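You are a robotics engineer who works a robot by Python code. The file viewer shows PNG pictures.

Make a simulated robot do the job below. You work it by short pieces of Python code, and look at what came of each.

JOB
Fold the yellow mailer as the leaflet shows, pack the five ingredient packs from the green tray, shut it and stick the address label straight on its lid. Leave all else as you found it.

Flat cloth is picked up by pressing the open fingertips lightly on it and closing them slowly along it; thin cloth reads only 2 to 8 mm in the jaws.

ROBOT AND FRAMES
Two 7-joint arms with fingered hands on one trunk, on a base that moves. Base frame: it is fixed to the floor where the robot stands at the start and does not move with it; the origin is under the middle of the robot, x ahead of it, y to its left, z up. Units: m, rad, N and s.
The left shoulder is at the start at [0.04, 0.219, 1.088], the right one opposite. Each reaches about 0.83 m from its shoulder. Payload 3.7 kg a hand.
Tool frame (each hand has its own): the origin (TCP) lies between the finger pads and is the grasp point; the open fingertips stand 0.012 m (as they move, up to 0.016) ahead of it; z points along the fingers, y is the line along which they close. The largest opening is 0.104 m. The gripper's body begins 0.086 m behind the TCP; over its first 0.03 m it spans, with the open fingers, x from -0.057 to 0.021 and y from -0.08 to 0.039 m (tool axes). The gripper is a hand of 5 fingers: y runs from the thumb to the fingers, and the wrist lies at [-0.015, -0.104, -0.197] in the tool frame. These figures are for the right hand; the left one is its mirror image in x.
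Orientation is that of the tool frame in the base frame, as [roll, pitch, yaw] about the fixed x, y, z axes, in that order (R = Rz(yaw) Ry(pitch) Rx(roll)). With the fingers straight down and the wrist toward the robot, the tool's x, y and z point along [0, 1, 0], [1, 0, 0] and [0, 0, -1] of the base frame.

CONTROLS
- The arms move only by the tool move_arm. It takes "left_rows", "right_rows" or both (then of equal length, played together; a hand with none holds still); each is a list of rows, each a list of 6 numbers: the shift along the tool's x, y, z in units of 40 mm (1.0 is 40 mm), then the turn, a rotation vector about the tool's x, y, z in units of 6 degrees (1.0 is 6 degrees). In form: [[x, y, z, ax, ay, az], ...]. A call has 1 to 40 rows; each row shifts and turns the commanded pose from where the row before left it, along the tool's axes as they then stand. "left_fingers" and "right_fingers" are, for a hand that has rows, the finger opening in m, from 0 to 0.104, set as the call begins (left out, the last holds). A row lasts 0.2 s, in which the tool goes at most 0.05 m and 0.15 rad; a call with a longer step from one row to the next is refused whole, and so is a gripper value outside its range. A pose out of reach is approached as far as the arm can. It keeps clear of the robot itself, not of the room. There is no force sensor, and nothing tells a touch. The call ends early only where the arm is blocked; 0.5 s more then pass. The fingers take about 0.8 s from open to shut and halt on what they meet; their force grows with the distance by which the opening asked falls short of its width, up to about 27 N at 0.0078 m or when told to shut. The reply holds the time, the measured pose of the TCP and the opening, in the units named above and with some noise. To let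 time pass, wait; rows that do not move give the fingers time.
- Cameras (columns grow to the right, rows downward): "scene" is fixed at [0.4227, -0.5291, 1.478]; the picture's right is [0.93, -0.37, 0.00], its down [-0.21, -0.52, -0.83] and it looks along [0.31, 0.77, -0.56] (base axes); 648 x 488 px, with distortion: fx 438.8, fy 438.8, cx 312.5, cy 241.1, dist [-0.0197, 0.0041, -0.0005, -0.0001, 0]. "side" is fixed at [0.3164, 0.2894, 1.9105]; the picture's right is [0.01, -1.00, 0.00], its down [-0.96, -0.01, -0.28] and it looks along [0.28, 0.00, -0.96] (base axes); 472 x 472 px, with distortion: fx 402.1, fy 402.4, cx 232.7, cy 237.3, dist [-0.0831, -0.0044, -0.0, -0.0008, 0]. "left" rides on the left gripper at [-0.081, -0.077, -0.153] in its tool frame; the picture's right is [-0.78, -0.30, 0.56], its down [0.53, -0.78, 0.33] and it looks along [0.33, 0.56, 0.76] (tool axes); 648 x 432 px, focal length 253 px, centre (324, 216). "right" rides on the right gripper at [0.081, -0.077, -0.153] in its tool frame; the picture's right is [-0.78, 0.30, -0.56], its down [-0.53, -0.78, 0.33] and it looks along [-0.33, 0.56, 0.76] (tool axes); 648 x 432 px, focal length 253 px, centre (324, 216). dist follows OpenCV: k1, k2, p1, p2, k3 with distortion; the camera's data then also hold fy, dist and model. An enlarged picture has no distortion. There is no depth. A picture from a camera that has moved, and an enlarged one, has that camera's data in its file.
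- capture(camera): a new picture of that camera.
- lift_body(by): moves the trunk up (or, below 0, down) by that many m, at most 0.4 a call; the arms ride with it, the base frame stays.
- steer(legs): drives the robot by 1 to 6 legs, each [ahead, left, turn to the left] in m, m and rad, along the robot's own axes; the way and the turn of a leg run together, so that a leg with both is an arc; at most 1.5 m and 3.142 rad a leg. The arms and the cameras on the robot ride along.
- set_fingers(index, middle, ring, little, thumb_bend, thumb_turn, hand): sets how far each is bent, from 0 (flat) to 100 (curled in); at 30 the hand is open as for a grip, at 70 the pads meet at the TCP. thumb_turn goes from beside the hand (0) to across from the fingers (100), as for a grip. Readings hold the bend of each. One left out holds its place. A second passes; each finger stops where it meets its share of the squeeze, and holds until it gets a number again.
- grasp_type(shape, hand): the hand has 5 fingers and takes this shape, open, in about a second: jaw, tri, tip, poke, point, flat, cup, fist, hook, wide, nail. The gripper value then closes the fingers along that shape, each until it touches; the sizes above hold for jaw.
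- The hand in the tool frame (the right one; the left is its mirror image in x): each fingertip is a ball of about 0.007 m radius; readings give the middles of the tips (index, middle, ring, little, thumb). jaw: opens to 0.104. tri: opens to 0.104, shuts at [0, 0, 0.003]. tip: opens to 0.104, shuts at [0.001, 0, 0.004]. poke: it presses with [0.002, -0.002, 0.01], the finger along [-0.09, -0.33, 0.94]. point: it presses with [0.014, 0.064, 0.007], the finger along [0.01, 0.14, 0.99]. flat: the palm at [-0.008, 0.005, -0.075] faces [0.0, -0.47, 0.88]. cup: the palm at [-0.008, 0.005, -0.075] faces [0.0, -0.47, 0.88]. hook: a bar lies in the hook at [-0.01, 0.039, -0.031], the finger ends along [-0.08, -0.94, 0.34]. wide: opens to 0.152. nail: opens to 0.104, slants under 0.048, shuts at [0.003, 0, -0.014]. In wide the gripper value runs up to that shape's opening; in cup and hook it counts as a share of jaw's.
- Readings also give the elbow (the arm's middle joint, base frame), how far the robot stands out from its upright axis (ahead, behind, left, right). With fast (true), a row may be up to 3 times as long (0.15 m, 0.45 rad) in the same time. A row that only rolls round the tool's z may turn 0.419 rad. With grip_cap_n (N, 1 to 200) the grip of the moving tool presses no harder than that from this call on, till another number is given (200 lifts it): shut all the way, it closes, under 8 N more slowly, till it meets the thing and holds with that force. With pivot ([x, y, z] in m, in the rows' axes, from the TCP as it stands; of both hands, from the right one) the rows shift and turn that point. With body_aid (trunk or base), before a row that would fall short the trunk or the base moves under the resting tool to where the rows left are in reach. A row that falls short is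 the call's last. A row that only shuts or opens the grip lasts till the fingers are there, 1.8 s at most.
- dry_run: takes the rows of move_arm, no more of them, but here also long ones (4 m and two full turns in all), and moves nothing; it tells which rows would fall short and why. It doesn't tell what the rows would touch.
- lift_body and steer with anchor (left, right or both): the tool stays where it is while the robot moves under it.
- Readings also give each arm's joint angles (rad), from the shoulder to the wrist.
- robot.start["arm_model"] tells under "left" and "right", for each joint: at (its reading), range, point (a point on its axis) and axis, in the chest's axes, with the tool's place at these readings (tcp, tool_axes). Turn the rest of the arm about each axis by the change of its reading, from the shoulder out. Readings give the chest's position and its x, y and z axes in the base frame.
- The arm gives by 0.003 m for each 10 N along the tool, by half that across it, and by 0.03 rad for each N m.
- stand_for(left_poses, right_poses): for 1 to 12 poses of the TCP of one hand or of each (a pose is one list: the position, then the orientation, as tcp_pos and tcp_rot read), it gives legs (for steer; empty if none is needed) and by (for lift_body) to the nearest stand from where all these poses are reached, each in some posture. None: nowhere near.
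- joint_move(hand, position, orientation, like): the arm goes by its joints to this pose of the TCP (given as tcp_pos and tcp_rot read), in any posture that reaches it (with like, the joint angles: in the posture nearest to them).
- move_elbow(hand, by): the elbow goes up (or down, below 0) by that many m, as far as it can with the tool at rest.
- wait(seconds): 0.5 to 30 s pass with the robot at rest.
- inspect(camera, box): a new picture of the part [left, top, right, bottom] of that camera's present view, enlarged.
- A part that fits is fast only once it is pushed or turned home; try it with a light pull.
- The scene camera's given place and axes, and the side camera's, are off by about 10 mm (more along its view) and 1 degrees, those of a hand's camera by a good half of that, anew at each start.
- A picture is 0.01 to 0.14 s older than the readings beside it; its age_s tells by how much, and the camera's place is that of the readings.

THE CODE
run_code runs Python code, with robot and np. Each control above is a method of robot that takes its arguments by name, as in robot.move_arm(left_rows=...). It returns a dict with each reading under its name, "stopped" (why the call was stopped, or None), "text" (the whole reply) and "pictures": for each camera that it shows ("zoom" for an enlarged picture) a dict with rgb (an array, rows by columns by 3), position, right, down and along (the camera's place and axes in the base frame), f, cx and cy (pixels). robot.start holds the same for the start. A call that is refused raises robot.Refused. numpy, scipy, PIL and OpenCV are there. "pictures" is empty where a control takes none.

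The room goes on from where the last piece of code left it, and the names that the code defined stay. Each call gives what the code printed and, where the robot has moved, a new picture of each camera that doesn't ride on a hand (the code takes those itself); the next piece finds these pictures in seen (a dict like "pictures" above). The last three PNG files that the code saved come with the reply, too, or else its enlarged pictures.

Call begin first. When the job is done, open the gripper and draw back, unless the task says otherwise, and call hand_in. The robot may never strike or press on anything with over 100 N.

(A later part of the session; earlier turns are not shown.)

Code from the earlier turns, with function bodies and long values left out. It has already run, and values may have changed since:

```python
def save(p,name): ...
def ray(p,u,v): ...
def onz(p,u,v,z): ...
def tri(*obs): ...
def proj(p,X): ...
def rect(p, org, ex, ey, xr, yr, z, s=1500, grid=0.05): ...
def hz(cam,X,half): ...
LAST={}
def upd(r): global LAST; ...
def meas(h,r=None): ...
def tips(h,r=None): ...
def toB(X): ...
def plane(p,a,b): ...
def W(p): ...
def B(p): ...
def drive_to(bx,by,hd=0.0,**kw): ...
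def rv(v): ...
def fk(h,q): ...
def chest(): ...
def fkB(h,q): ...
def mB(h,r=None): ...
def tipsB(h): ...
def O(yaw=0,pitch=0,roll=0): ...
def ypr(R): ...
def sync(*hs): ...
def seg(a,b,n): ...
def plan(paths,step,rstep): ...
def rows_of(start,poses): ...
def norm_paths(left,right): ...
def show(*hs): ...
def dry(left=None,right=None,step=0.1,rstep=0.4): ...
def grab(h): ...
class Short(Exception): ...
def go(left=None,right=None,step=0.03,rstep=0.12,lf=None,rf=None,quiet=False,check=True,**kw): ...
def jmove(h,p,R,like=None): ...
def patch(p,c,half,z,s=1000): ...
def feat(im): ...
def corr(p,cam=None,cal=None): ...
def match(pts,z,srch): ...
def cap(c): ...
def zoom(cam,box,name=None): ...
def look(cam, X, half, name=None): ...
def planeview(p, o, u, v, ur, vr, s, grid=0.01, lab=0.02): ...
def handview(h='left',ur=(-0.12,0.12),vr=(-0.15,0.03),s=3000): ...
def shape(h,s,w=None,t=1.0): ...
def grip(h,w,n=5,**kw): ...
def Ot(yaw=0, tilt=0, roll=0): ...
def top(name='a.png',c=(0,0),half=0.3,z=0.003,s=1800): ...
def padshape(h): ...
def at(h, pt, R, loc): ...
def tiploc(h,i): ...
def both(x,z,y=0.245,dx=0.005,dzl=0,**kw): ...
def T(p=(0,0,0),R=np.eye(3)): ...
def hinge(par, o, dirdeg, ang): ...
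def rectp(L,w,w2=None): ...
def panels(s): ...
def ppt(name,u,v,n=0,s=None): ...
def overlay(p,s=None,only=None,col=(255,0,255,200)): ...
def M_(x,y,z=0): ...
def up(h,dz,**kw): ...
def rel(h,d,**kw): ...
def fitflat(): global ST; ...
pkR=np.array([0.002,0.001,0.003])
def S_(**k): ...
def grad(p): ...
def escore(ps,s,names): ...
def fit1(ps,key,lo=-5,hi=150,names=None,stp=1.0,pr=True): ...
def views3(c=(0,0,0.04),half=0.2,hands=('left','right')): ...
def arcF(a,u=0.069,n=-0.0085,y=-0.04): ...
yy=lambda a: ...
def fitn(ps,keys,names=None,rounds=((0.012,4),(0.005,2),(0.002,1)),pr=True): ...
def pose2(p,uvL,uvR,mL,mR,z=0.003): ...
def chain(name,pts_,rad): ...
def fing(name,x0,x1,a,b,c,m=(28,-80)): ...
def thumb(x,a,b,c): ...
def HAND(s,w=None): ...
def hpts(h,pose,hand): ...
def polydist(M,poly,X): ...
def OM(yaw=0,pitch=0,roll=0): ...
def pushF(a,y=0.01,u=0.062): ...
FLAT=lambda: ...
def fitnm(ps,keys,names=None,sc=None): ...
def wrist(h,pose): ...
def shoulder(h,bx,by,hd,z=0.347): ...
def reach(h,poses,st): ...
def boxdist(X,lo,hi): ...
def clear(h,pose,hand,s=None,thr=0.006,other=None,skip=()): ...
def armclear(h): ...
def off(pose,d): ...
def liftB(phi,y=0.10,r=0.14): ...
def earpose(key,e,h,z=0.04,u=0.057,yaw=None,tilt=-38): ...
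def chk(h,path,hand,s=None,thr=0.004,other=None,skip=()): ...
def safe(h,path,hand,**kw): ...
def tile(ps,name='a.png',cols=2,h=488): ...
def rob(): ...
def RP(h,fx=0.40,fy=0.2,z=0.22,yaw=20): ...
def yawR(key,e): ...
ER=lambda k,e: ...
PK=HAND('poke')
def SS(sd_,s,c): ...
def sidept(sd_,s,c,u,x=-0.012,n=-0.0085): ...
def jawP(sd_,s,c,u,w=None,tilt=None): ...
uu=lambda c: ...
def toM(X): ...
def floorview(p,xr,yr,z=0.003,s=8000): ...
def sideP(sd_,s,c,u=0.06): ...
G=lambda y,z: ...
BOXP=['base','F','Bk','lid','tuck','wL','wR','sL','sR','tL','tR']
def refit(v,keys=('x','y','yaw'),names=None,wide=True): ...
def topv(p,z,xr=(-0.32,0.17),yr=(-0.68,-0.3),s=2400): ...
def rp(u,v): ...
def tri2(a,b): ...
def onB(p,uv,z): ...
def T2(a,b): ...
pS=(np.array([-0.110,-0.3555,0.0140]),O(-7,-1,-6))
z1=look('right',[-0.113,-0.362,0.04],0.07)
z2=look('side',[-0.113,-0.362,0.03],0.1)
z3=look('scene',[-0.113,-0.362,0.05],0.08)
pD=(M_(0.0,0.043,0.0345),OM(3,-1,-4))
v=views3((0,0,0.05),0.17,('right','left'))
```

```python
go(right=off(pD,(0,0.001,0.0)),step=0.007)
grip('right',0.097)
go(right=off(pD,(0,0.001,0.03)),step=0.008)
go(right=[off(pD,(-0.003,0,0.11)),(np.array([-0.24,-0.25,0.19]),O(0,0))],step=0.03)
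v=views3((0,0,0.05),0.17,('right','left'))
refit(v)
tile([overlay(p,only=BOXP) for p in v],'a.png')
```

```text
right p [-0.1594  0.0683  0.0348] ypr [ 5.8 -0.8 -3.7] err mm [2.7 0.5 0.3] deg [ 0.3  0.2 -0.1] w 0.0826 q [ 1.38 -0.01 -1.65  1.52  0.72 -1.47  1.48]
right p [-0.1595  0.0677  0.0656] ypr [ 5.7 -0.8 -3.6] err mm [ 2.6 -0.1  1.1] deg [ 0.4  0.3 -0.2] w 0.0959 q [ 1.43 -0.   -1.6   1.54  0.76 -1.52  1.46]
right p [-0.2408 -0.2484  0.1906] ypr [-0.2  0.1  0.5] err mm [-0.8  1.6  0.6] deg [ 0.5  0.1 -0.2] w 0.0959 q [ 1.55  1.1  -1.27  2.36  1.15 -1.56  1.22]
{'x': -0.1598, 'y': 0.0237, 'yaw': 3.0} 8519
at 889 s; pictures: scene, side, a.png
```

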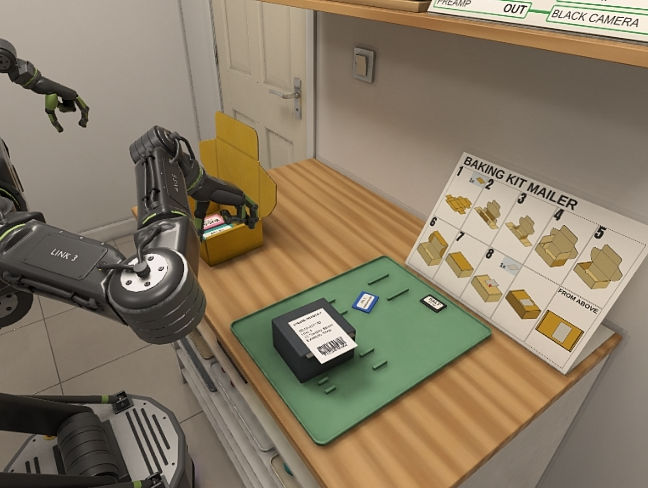

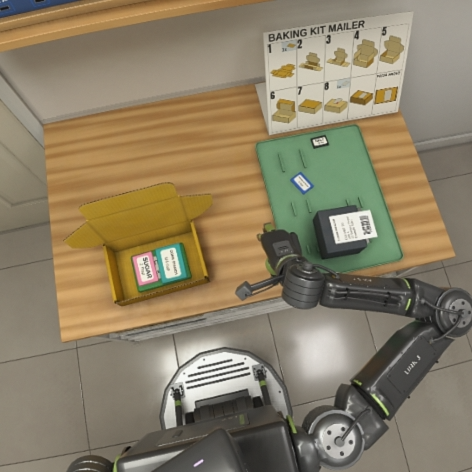

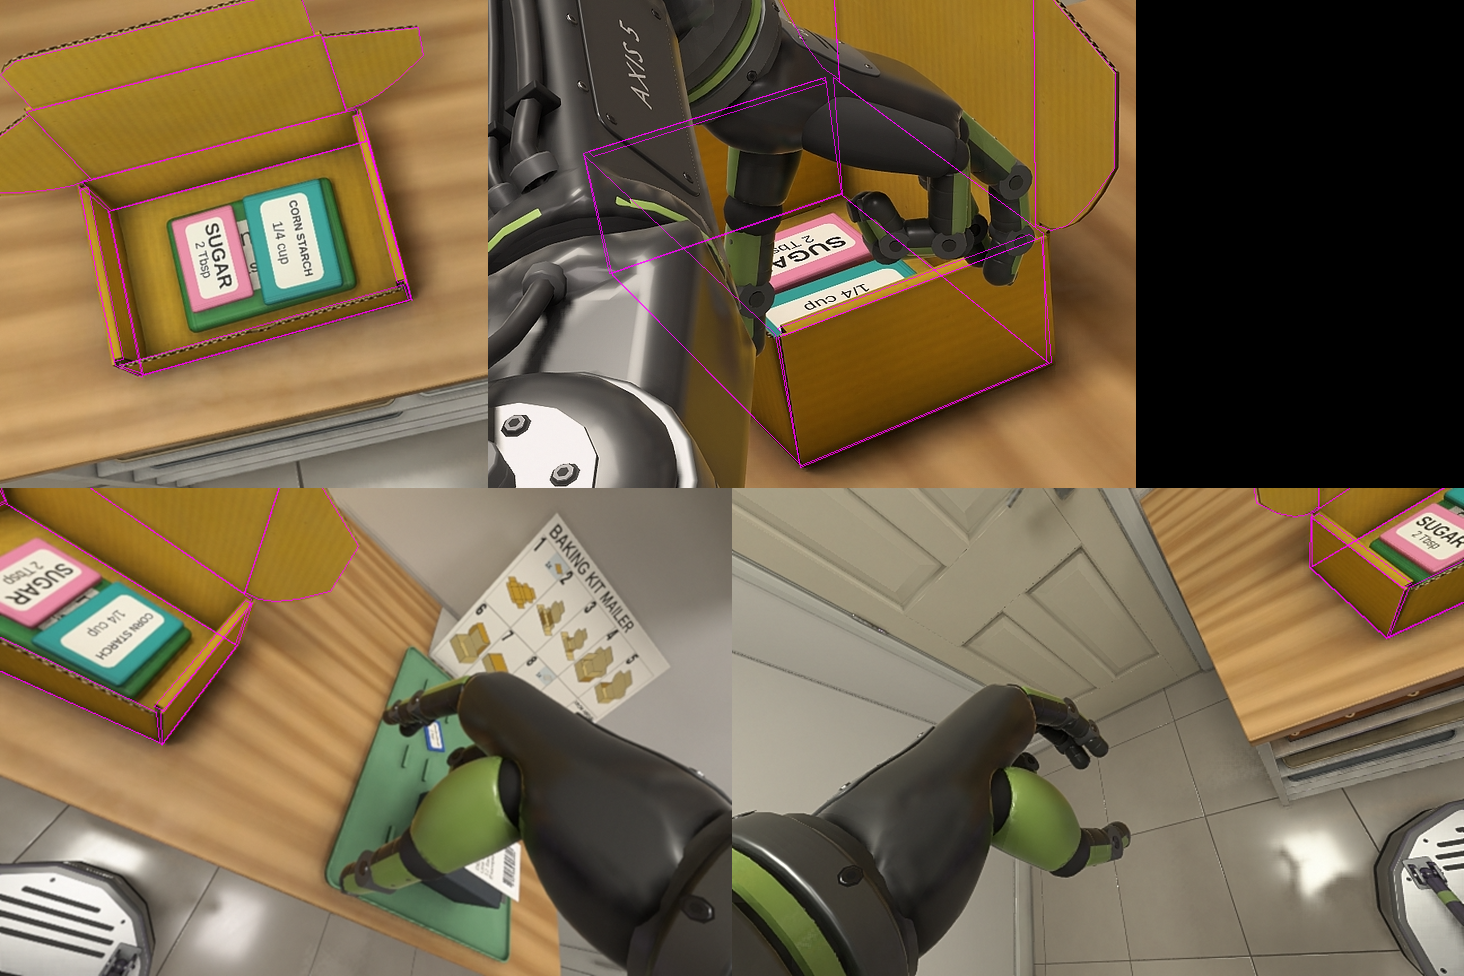

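```python
cb=np.array([-0.006,-0.425,0.0])
for yw in (-64,116):
    try: dry(right=[(cb+[0,0,0.15],O(yw/2,0)),(cb+[0,0,0.10],O(yw,0)),(cb+[0,0,-0.004],O(yw,0))])
    except Exception as e: print(e)
print(robot.start['arm_model']['right'])
```

```text
every row is in reach
right fingertips at the last pose, as now bent (base frame): [[0.84, 0.07, 0.809], [0.826, 0.058, 0.809], [0.774, 0.096, 0.869], [0.765, 0.089, 0.876], [0.762, 0.15, 0.812]]
right hand would fall short: row 3, 4, 5, 6, 7, 8 (row 3: the arm is stretched; short by 0.006 m and 0.017 rad; no clear posture reaches the last pose from here; it does with the base 0.2 m ahead and 0.0 to the left; with body_aid the robot looks for a place from which the rows are in reach)
right fingertips at the last pose, as now bent (base frame): [[0.756, 0.143, 0.81], [0.77, 0.155, 0.81], [0.822, 0.117, 0.869], [0.831, 0.123, 0.876], [0.834, 0.063, 0.811]]
{'at': [2.10399, 0.42289, -1.54374, 2.21238, -1.66487, 1.61617, -1.35525], 'range': [[-1.15192, 2.96706], [-0.40143, 2.56563], [-2.56563, 2.56563], [0.03491, 2.51327], [-2.86234, 2.86234], [-2.00713, 2.00713], [-3.00197, 3.00197]], 'point': [[0.0405, -0.1526, 0.0003], [0.0405, -0.2211, 0.0002], [0.1153, -0.2603, 0.0442], [0.2965, -0.3334, 0.1515], [0.2946, -0.2376, 0.1533], [0.2551, -0.0433, 0.1354], [0.2882, -0.0431, 0.0915]], 'axis': [[0.0, -1.0, -0.0018], [0.5078, 0.0016, -0.8615], [0.7856, -0.4113, 0.4623], [-0.5172, -0.0263, 0.8554], [-0.198, 0.9761, -0.0898], [-0.7804, -0.2124, -0.5882], [0.6015, 0.0021, -0.7989]], 'slides': [False, False, False, False, False, False, False], 'tcp': [0.3595, -0.0277, -0.0618], 'tool_axes': [[0.0, 1.0, 0.0026], [1.0, 0.0, -0.0004], [-0.0004, 0.0026, -1.0]]}
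at 889 s; pictures: scene, side
```

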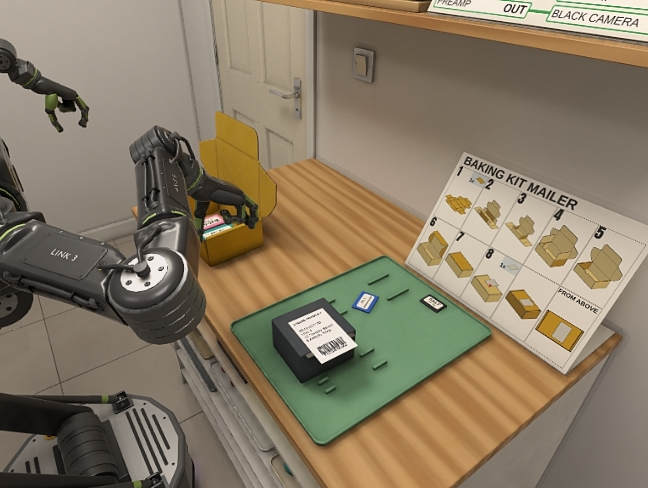

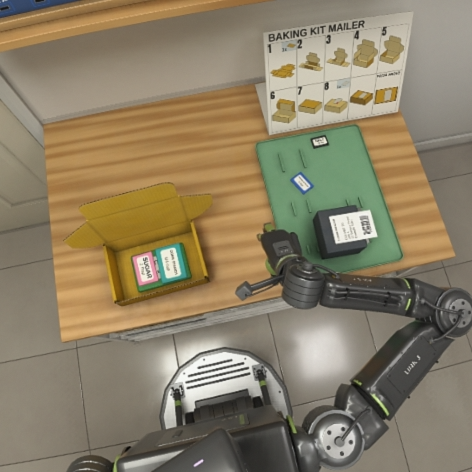

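```python
shape('right','nail',None,t=0.5)
grip('right',0.048,grip_cap_n=5)
grip('right',0.048)
print(np.round(LAST['right_fingertips'],4))
Rb=O(-63.7,0)
go(right=[(cb+[-0.08,0.05,0.16],O(-32,0)),(cb+[0,0,0.10],Rb),(cb+[0,0,0.04],Rb)])
armclear('right'); print(tipsB('right').round(4))
z1=look('right',cb+[0,0,0.008],0.05); z2=look('scene',cb+[0,0,0.02],0.06)
tile([z1,z2,topv(z1,0.008,xr=(-0.06,0.05),yr=(-0.48,-0.37),s=4400),topv(z2,0.008,xr=(-0.06,0.05),yr=(-0.48,-0.37),s=4400)],'a.png')
```

```text
[[ 0.0009  0.0312 -0.0144]
 [-0.0086 -0.0046 -0.0464]
 [-0.0245 -0.0064 -0.0558]
 [-0.0358 -0.0078 -0.0619]
 [ 0.0005 -0.0315 -0.0138]]
right p [-0.0055 -0.4234  0.0374] ypr [-63.8   0.3   0.1] err mm [ 0.5  1.6 -2.6] deg [ 0.3  0.  -0.1] w 0.0483 q [ 1.33  0.62 -1.4   1.01  0.75 -1.46  1.56]
right elbow [-0.342 -0.428  0.261] wrist [-0.063 -0.339  0.235] {}
[[ 0.0091 -0.4511  0.0516]
 [-0.0153 -0.4234  0.0838]
 [-0.0303 -0.4288  0.0932]
 [-0.0411 -0.4326  0.0993]
 [-0.019  -0.395   0.0514]]
at 898 s; pictures: scene, side, a.png
```

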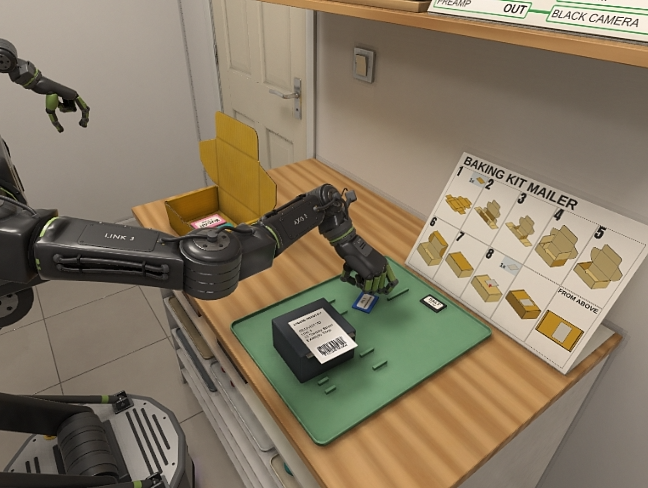

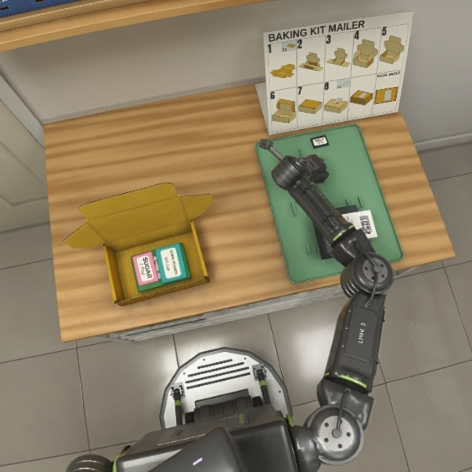

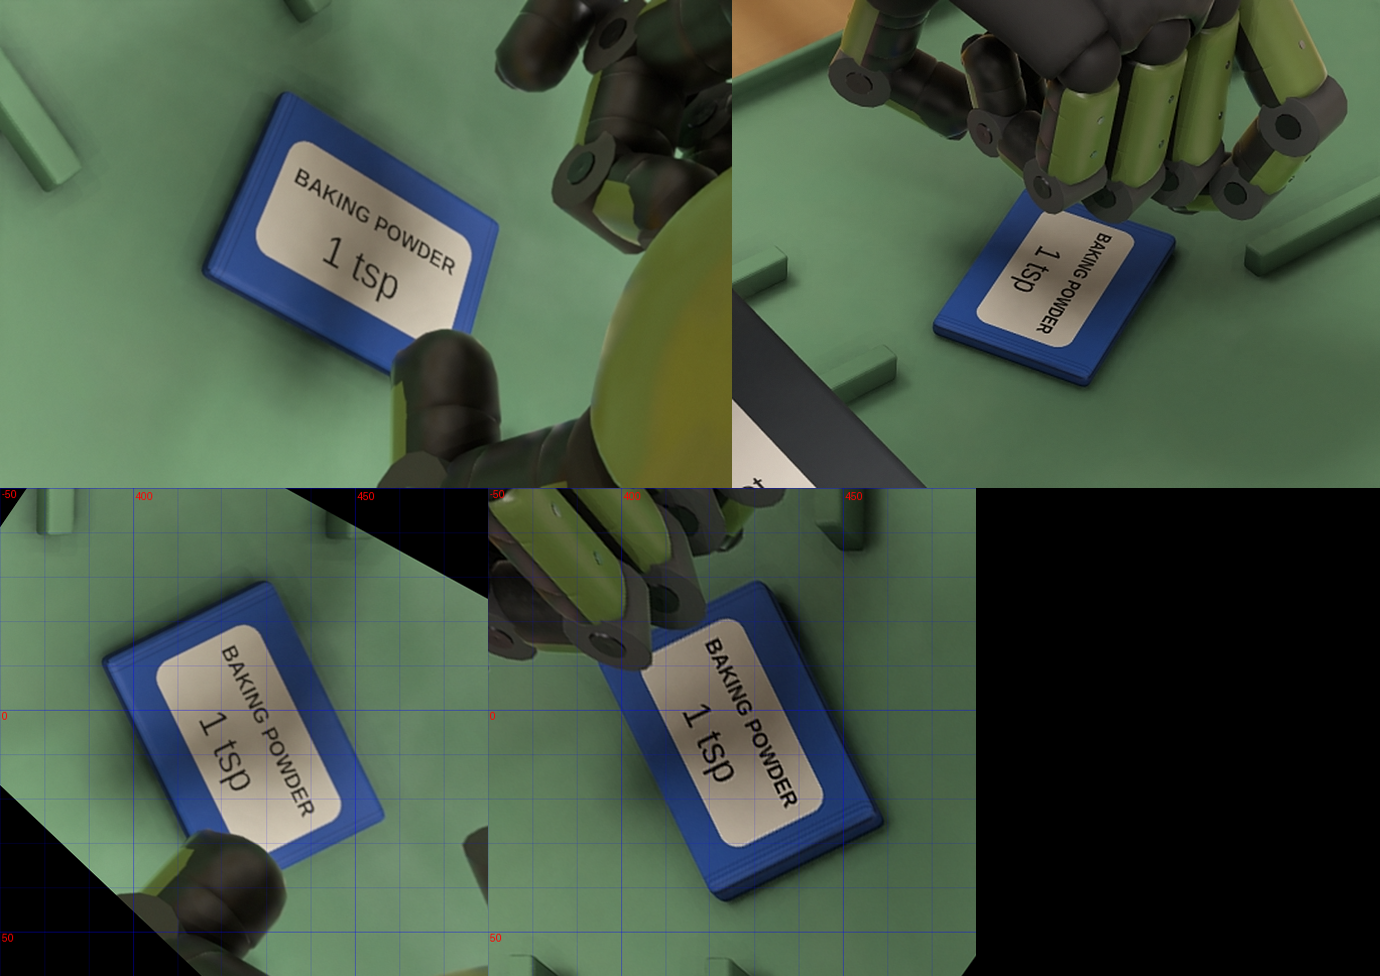

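```python
def mean_pose(h,n=4):
    P=[]
    for i in range(n):
        upd(robot.wait(seconds=0.5)); P.append(mB(h)[0])
    return np.mean(P,0)
go(right=(cb+[-0.0006,-0.0012,0.008],Rb),step=0.008)
print(mean_pose('right',3).round(4))
z1=look('right',cb+[0,0,0.008],0.05); z2=look('scene',cb+[0,0,0.02],0.06)
tile([z1,z2],'a.png')
```

```text
right p [-0.0057 -0.4259  0.007 ] ypr [-63.8   0.4   0.2] err mm [ 0.9  0.3 -1. ] deg [ 0.4 -0.  -0.1] w 0.0483 q [ 1.29  0.6  -1.43  0.96  0.74 -1.39  1.58]
[-0.0061 -0.4261  0.0068]
at 901 s; pictures: scene, side, a.png
```

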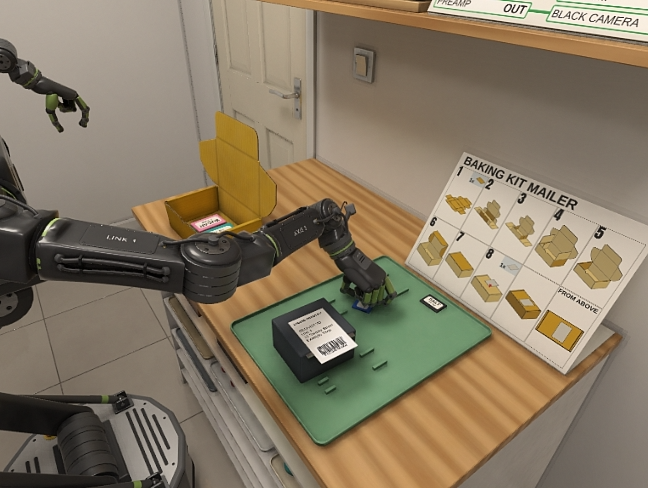

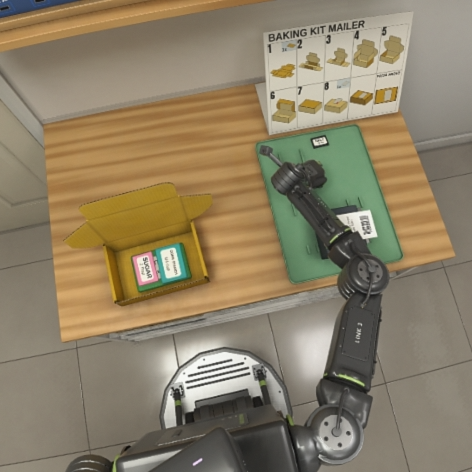

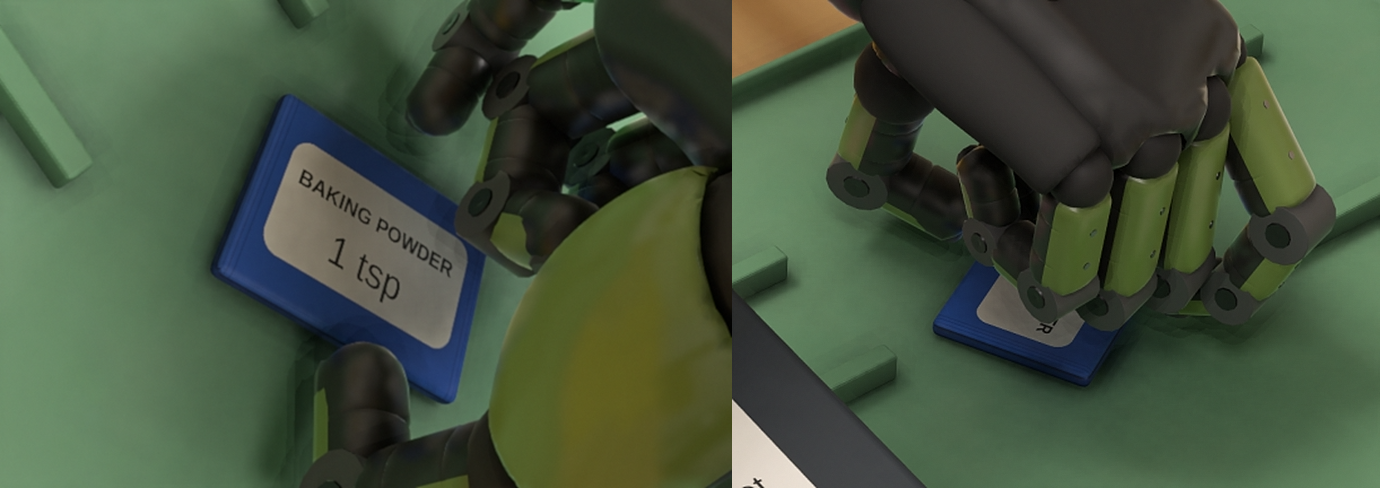

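```python
go(right=(cb+[-0.0006,-0.0006,-0.0038],Rb),step=0.004)
print(tipsB('right').round(4)[[0,4]])
z0=look('right',cb+[0,0,0.008],0.05)
grip('right',0.0,n=6,grip_cap_n=5)
show('right'); print(tipsB('right').round(4)[[0,4]])
z1=look('right',cb+[0,0,0.008],0.05)
go(right=(cb+[-0.0006,-0.0006,0.028],Rb),step=0.008)
z2=look('right',cb+[0,0,0.04],0.05); z3=look('scene',cb+[0,0,0.03],0.06)
tile([z0,z1,z2,z3],'a.png')
```

```text
right p [-0.0048 -0.4243 -0.0025] ypr [-63.8   0.3   0.4] err mm [1.8 1.3 1.3] deg [ 0.4 -0.2 -0.1] w 0.0473 q [ 1.28  0.59 -1.43  0.94  0.74 -1.37  1.58]
[[ 0.0097 -0.452   0.0118]
 [-0.0173 -0.396   0.012 ]]
right p [-0.0049 -0.4254 -0.0037] ypr [-63.8   0.1   0.3] err mm [1.7 0.2 0.1] deg [ 0.2 -0.2 -0.1] w 0.038 q [ 1.28  0.59 -1.43  0.94  0.73 -1.37  1.59]
[[ 0.0082 -0.4479  0.0115]
 [-0.0148 -0.4019  0.012 ]]
right p [-0.0052 -0.4253  0.0256] ypr [-63.8   0.2   0.2] err mm [ 1.4  0.3 -2.4] deg [ 0.3 -0.1 -0.1] w 0.036 q [ 1.31  0.61 -1.41  0.99  0.74 -1.43  1.56]
at 905 s; pictures: scene, side, a.png
```

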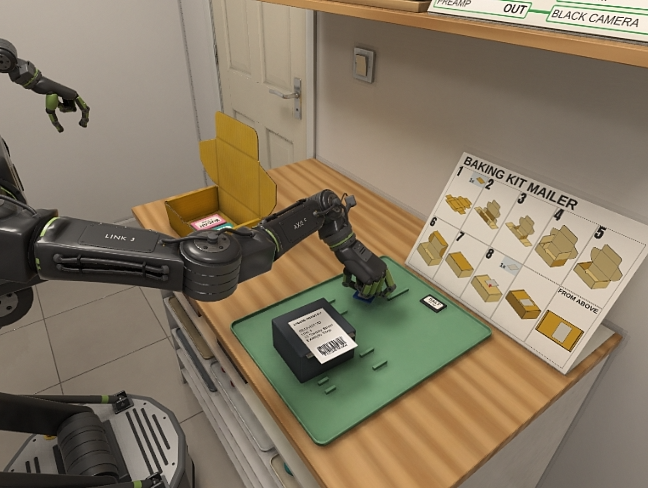

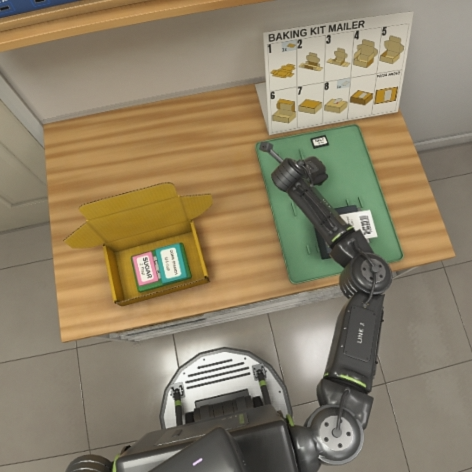

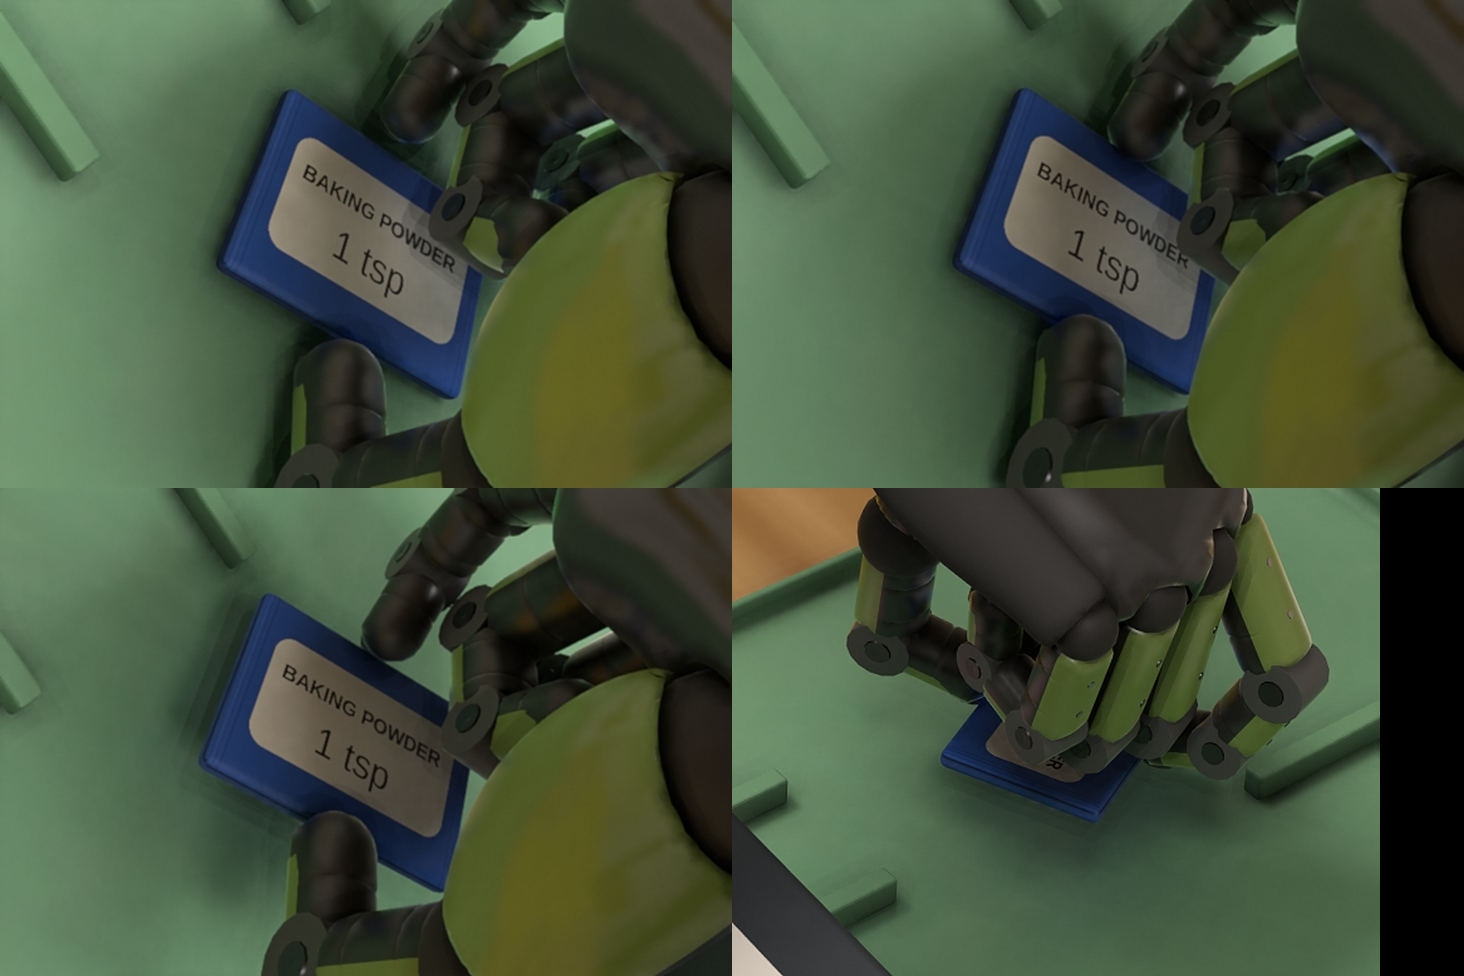

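```python
for i in range(4):
    upd(robot.wait(seconds=0.6)); print(LAST['right_grip_width'],np.round(LAST['right_fingertips'],4)[[0,4]].tolist())
z2=look('right',cb+[0,0,0.04],0.05); z3=look('scene',cb+[0,0,0.03],0.04)
tile([z2,z3],'a.png')
```

```text
0.036 [[0.0015, 0.025, -0.0134], [0.0019, -0.0269, -0.0144]]
0.036 [[0.0015, 0.025, -0.0134], [0.0019, -0.0269, -0.0144]]
0.036 [[0.0015, 0.025, -0.0134], [0.0019, -0.0269, -0.0144]]
0.036 [[0.0015, 0.025, -0.0134], [0.0019, -0.0269, -0.0144]]
at 907 s; pictures: scene, side, a.png
```

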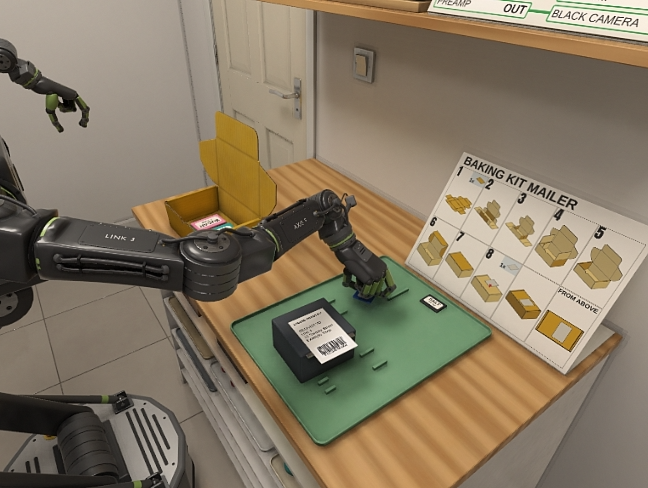

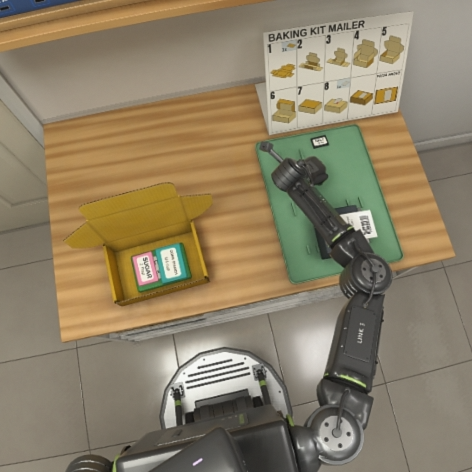

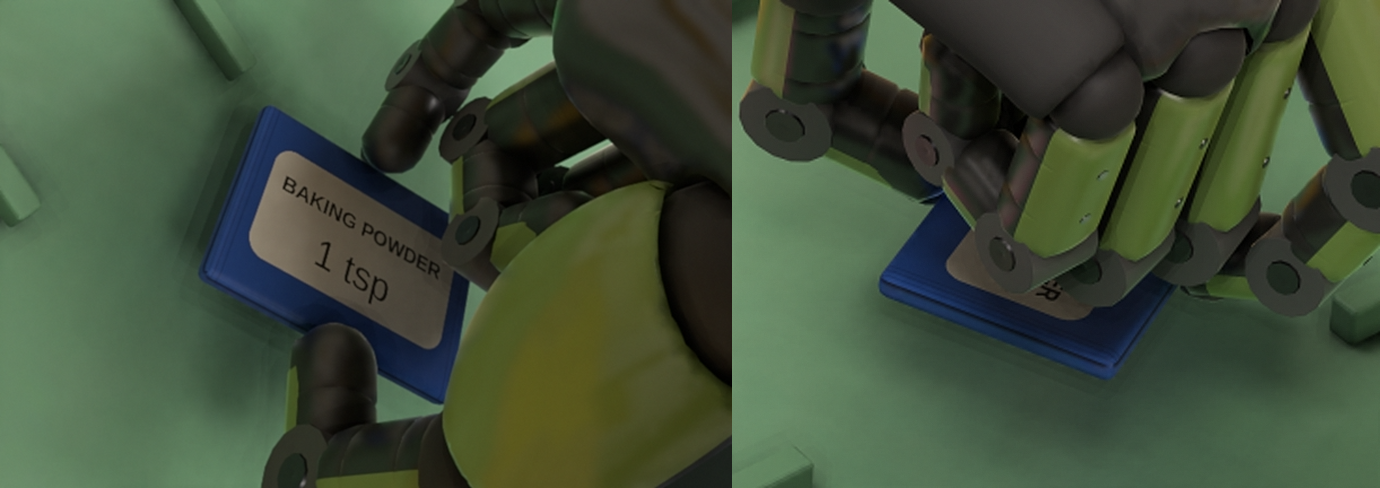

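```python
pE=(M_(0.0,-0.034,0.0305),OM(0,0))
safe('right',[(cb+[0,0.01,0.04],Rb),(np.array([-0.07,-0.28,0.045]),O(-30,0)),(np.array([-0.16,-0.19,0.085]),O(-5,0)),off(pE,(-0.015,-0.10,0.075)),off(pE,(-0.005,0,0.07)),off(pE,(0,0,0.02))],HAND('nail'),step=0.018,rstep=0.07)
v=views3((0,0,0.05),0.17,('right','left'))
tile([overlay(p,only=BOXP) for p in v],'a.png')
```

```text
right p [-0.1555 -0.0092  0.051 ] ypr [2.8 0.1 0.2] err mm [2.6 1.  0.5] deg [ 0.2  0.2 -0.1] w 0.0362 q [ 1.35  0.26 -1.55  1.75  0.72 -1.49  1.47]
at 914 s; pictures: scene, side, a.png
```

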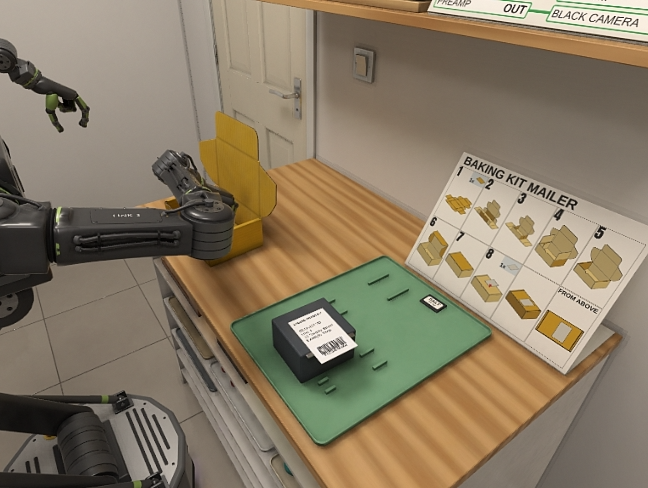

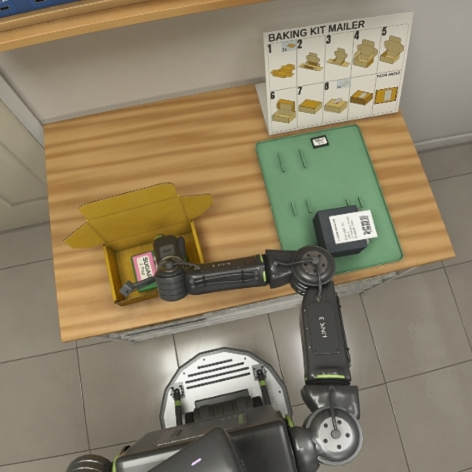

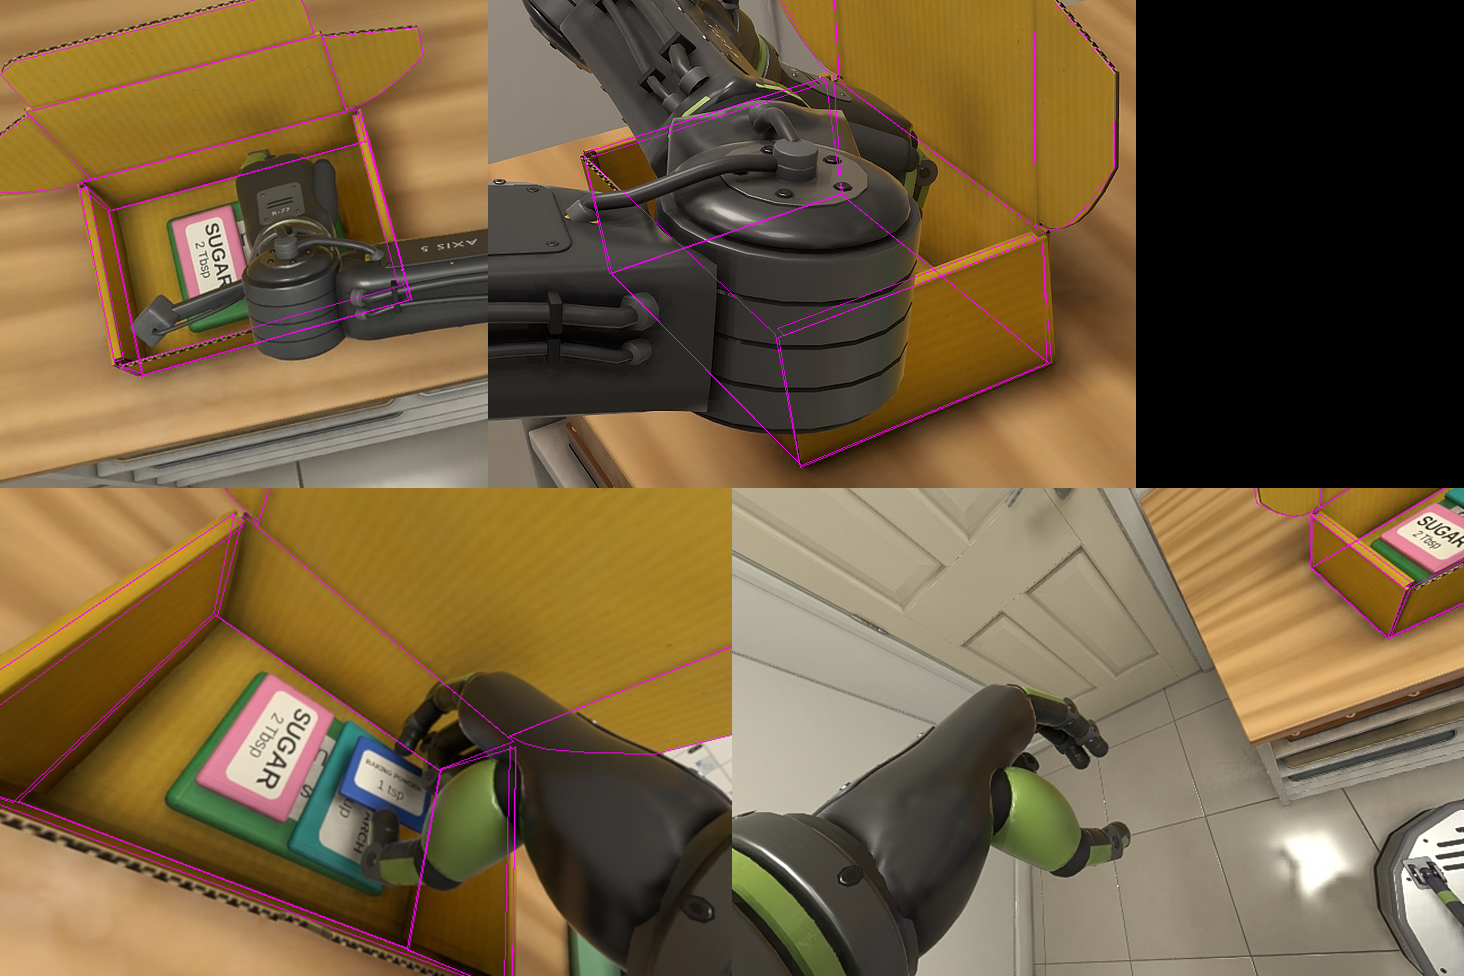

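```python
go(right=off(pE,(-0.001,0,-0.001)),step=0.006)
grip('right',0.048,n=6)
go(right=off(pE,(-0.001,0,0.025)),step=0.008)
z1=cap('right')
go(right=[off(pE,(-0.005,0,0.09)),(np.array([-0.22,-0.25,0.17]),O(0,0))],step=0.03)
v=views3((0,0,0.05),0.17,('right',))
tile([z1]+[overlay(p,only=BOXP) for p in v],'a.png')
```

```text
right p [-0.1562 -0.0098  0.0307] ypr [2.8 0.1 0.2] err mm [2.9 0.5 1.2] deg [ 0.2  0.1 -0.1] w 0.0362 q [ 1.33  0.26 -1.58  1.74  0.69 -1.46  1.49]
right p [-0.1577 -0.0097  0.0563] ypr [2.8 0.1 0.3] err mm [1.4 0.6 0.8] deg [ 0.3  0.1 -0.1] w 0.0486 q [ 1.36  0.26 -1.54  1.76  0.73 -1.5   1.47]
right p [-0.2181 -0.2498  0.1714] ypr [ 0.1 -0.   0.2] err mm [1.9 0.2 1.4] deg [ 0.2 -0.   0.1] w 0.0486 q [ 1.52  1.08 -1.31  2.29  1.09 -1.51  1.19]
at 921 s; pictures: scene, side, a.png
```

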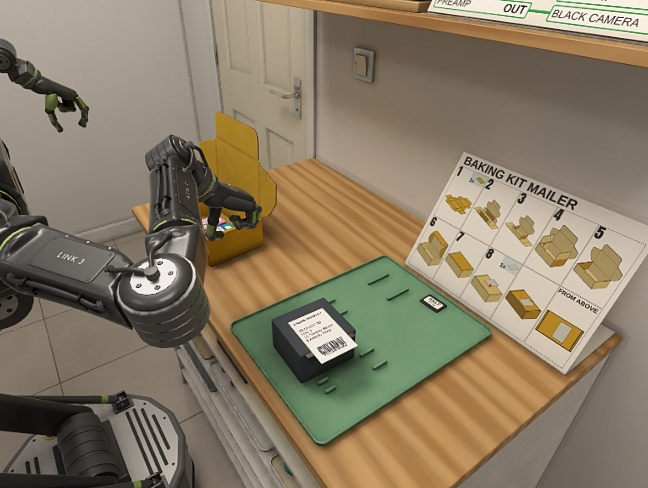

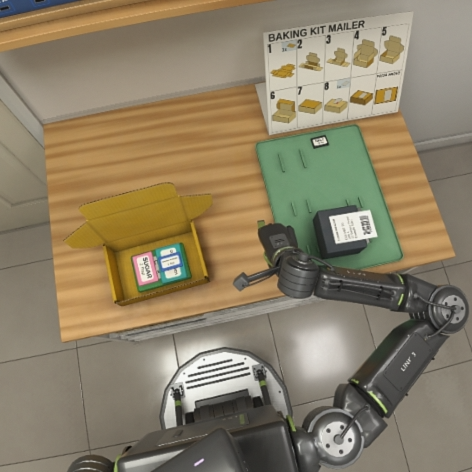

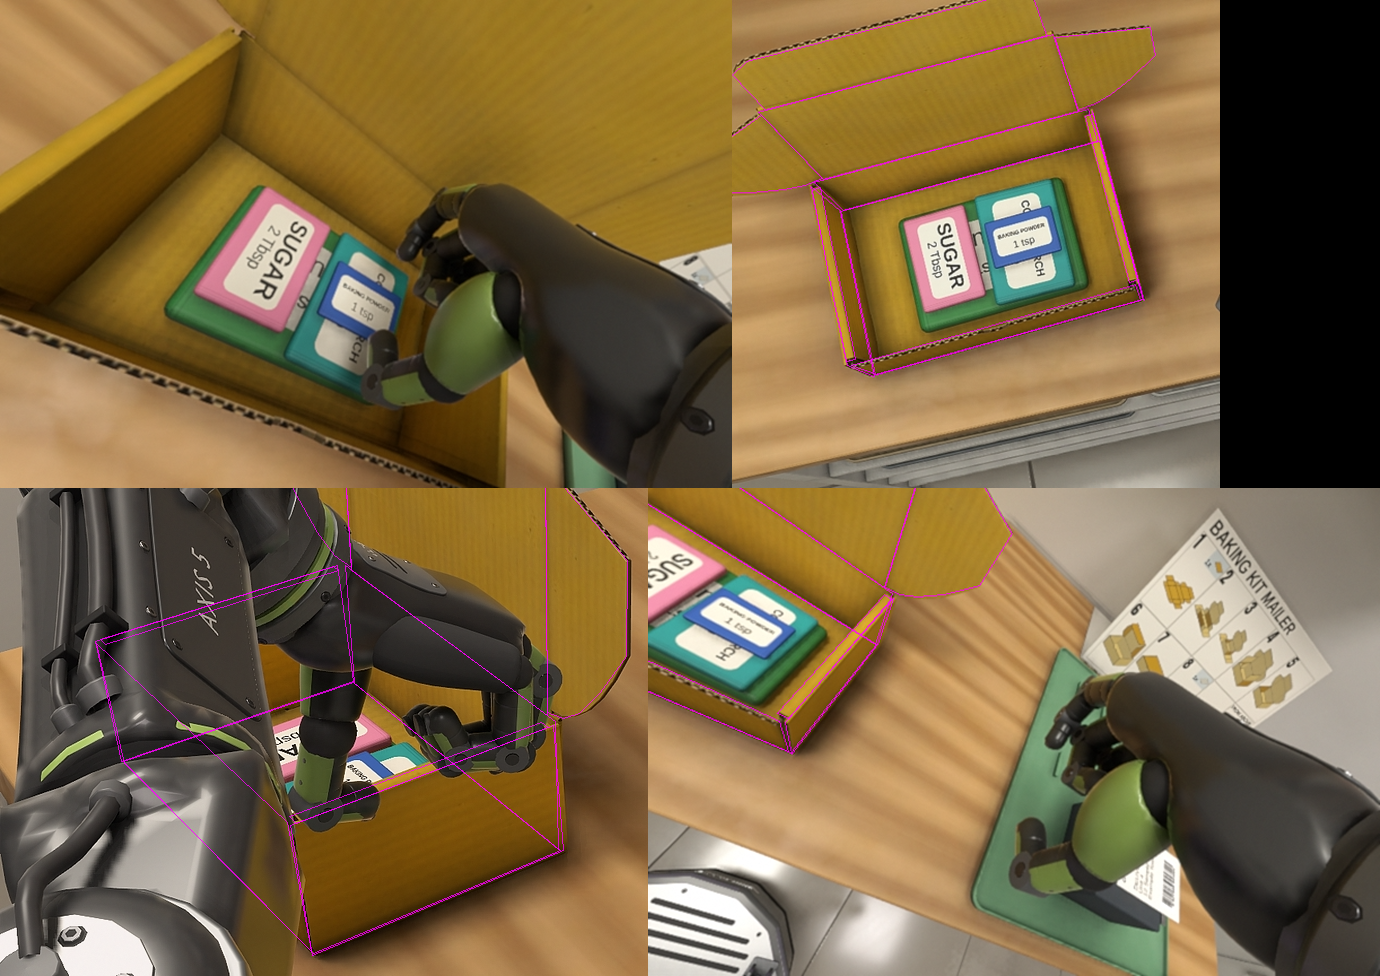

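```python
go(right=RP('right',0.40,0.25,0.2,0))
drive_to(-0.625,-0.30,0.0); sync()
shape('right','poke',None,t=0.5)
print(pkR, np.round(LAST['right_fingertips'],4))
cs=np.array([0.1127,-0.5145,0.0])
Rs=O(2.7,-12)
pk=lambda d: at('right',cs+np.array(d),Rs,tiploc('right',0))
print(clear('right',pk((0,0,0.016)),PK,thr=0.03))
safe('right',[pk((-0.1,0,0.17)),pk((-0.02,0,0.08)),pk((0,0,0.035))],PK)
armclear('right'); print(tipsB('right')[0])
z1=look('right',cs+[0,0,0.008],0.06); z2=look('scene',cs+[0,0,0.02],0.06)
tile([z1,z2],'a.png')
```

```text
right p [-0.251  -0.291   0.2006] ypr [-0.4 -0.1  0.2] err mm [0.5 1.  0.6] deg [ 0.2 -0.1  0. ] w 0.0486 q [ 1.57  1.25 -1.23  2.37  1.24 -1.51  1.09]
robot at [-0.6188 -0.3013] 0.11795350047575368
[0.002 0.001 0.003] [[ 0.0019  0.0013  0.0027]
 [-0.0088 -0.0046 -0.0465]
 [-0.0256 -0.0064 -0.0559]
 [-0.0368 -0.0082 -0.0614]
 [ 0.0076 -0.003  -0.0408]]
idxT/tray:6 idxT/table:8 idxT/rimB:20 th2/tray:29
right p [ 0.1113 -0.515   0.0373] ypr [  2.7 -12.   -0.1] err mm [ 0.4  1.5 -0.1] deg [-0.1  0.  -0. ] w 0.0 q [ 1.27  0.49 -1.35  0.96  0.84 -0.73  0.65]
right elbow [-0.301 -0.651  0.24 ] wrist [-0.031 -0.539  0.208] {'holder': 0.084, 'label': 0.08}
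[ 0.1131 -0.513   0.0349]
at 931 s; pictures: scene, side, a.png
```

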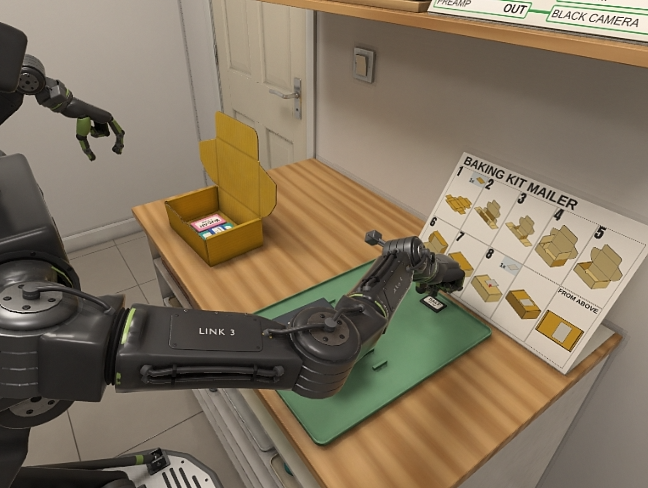

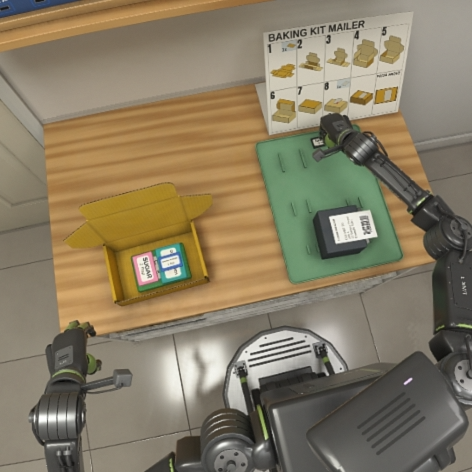

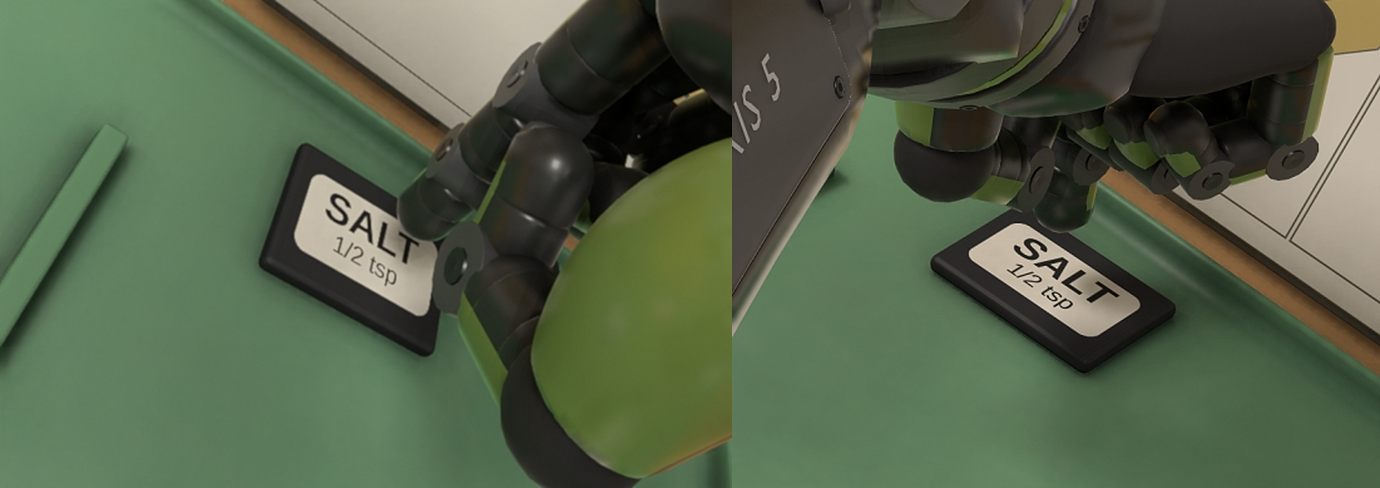

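```python
loc=tiploc('right',0).copy()
pk=lambda d: at('right',cs+np.array(d),Rs,loc)
go(right=[pk((0.004,-0.001,0.02)),pk((0.004,-0.001,0.0128))],step=0.005)
print(tipsB('right')[0])
go(right=pk((-0.016,-0.001,0.0128)),step=0.005)
print(tipsB('right')[0])
z1=look('right',cs+[0,0,0.008],0.06); z2=look('scene',cs+[0,0,0.02],0.06)
tile([z1,z2],'a.png')
```

```text
right p [ 0.116  -0.5166  0.0197] ypr [  2.5 -12.3  -0.1] err mm [1.  0.9 4.5] deg [-0.  -0.3 -0.2] w 0.0 q [ 1.25  0.45 -1.35  0.88  0.84 -0.68  0.62]
[ 0.1165 -0.5145  0.0169]
right p [ 0.0966 -0.5169  0.0184] ypr [  2.5 -12.5   0.1] err mm [1.6 0.6 3.2] deg [ 0.1 -0.5 -0.2] w 0.0 q [ 1.25  0.53 -1.4   1.05  0.78 -0.71  0.74]
[ 0.0987 -0.5145  0.0153]
at 934 s; pictures: scene, side, a.png
```

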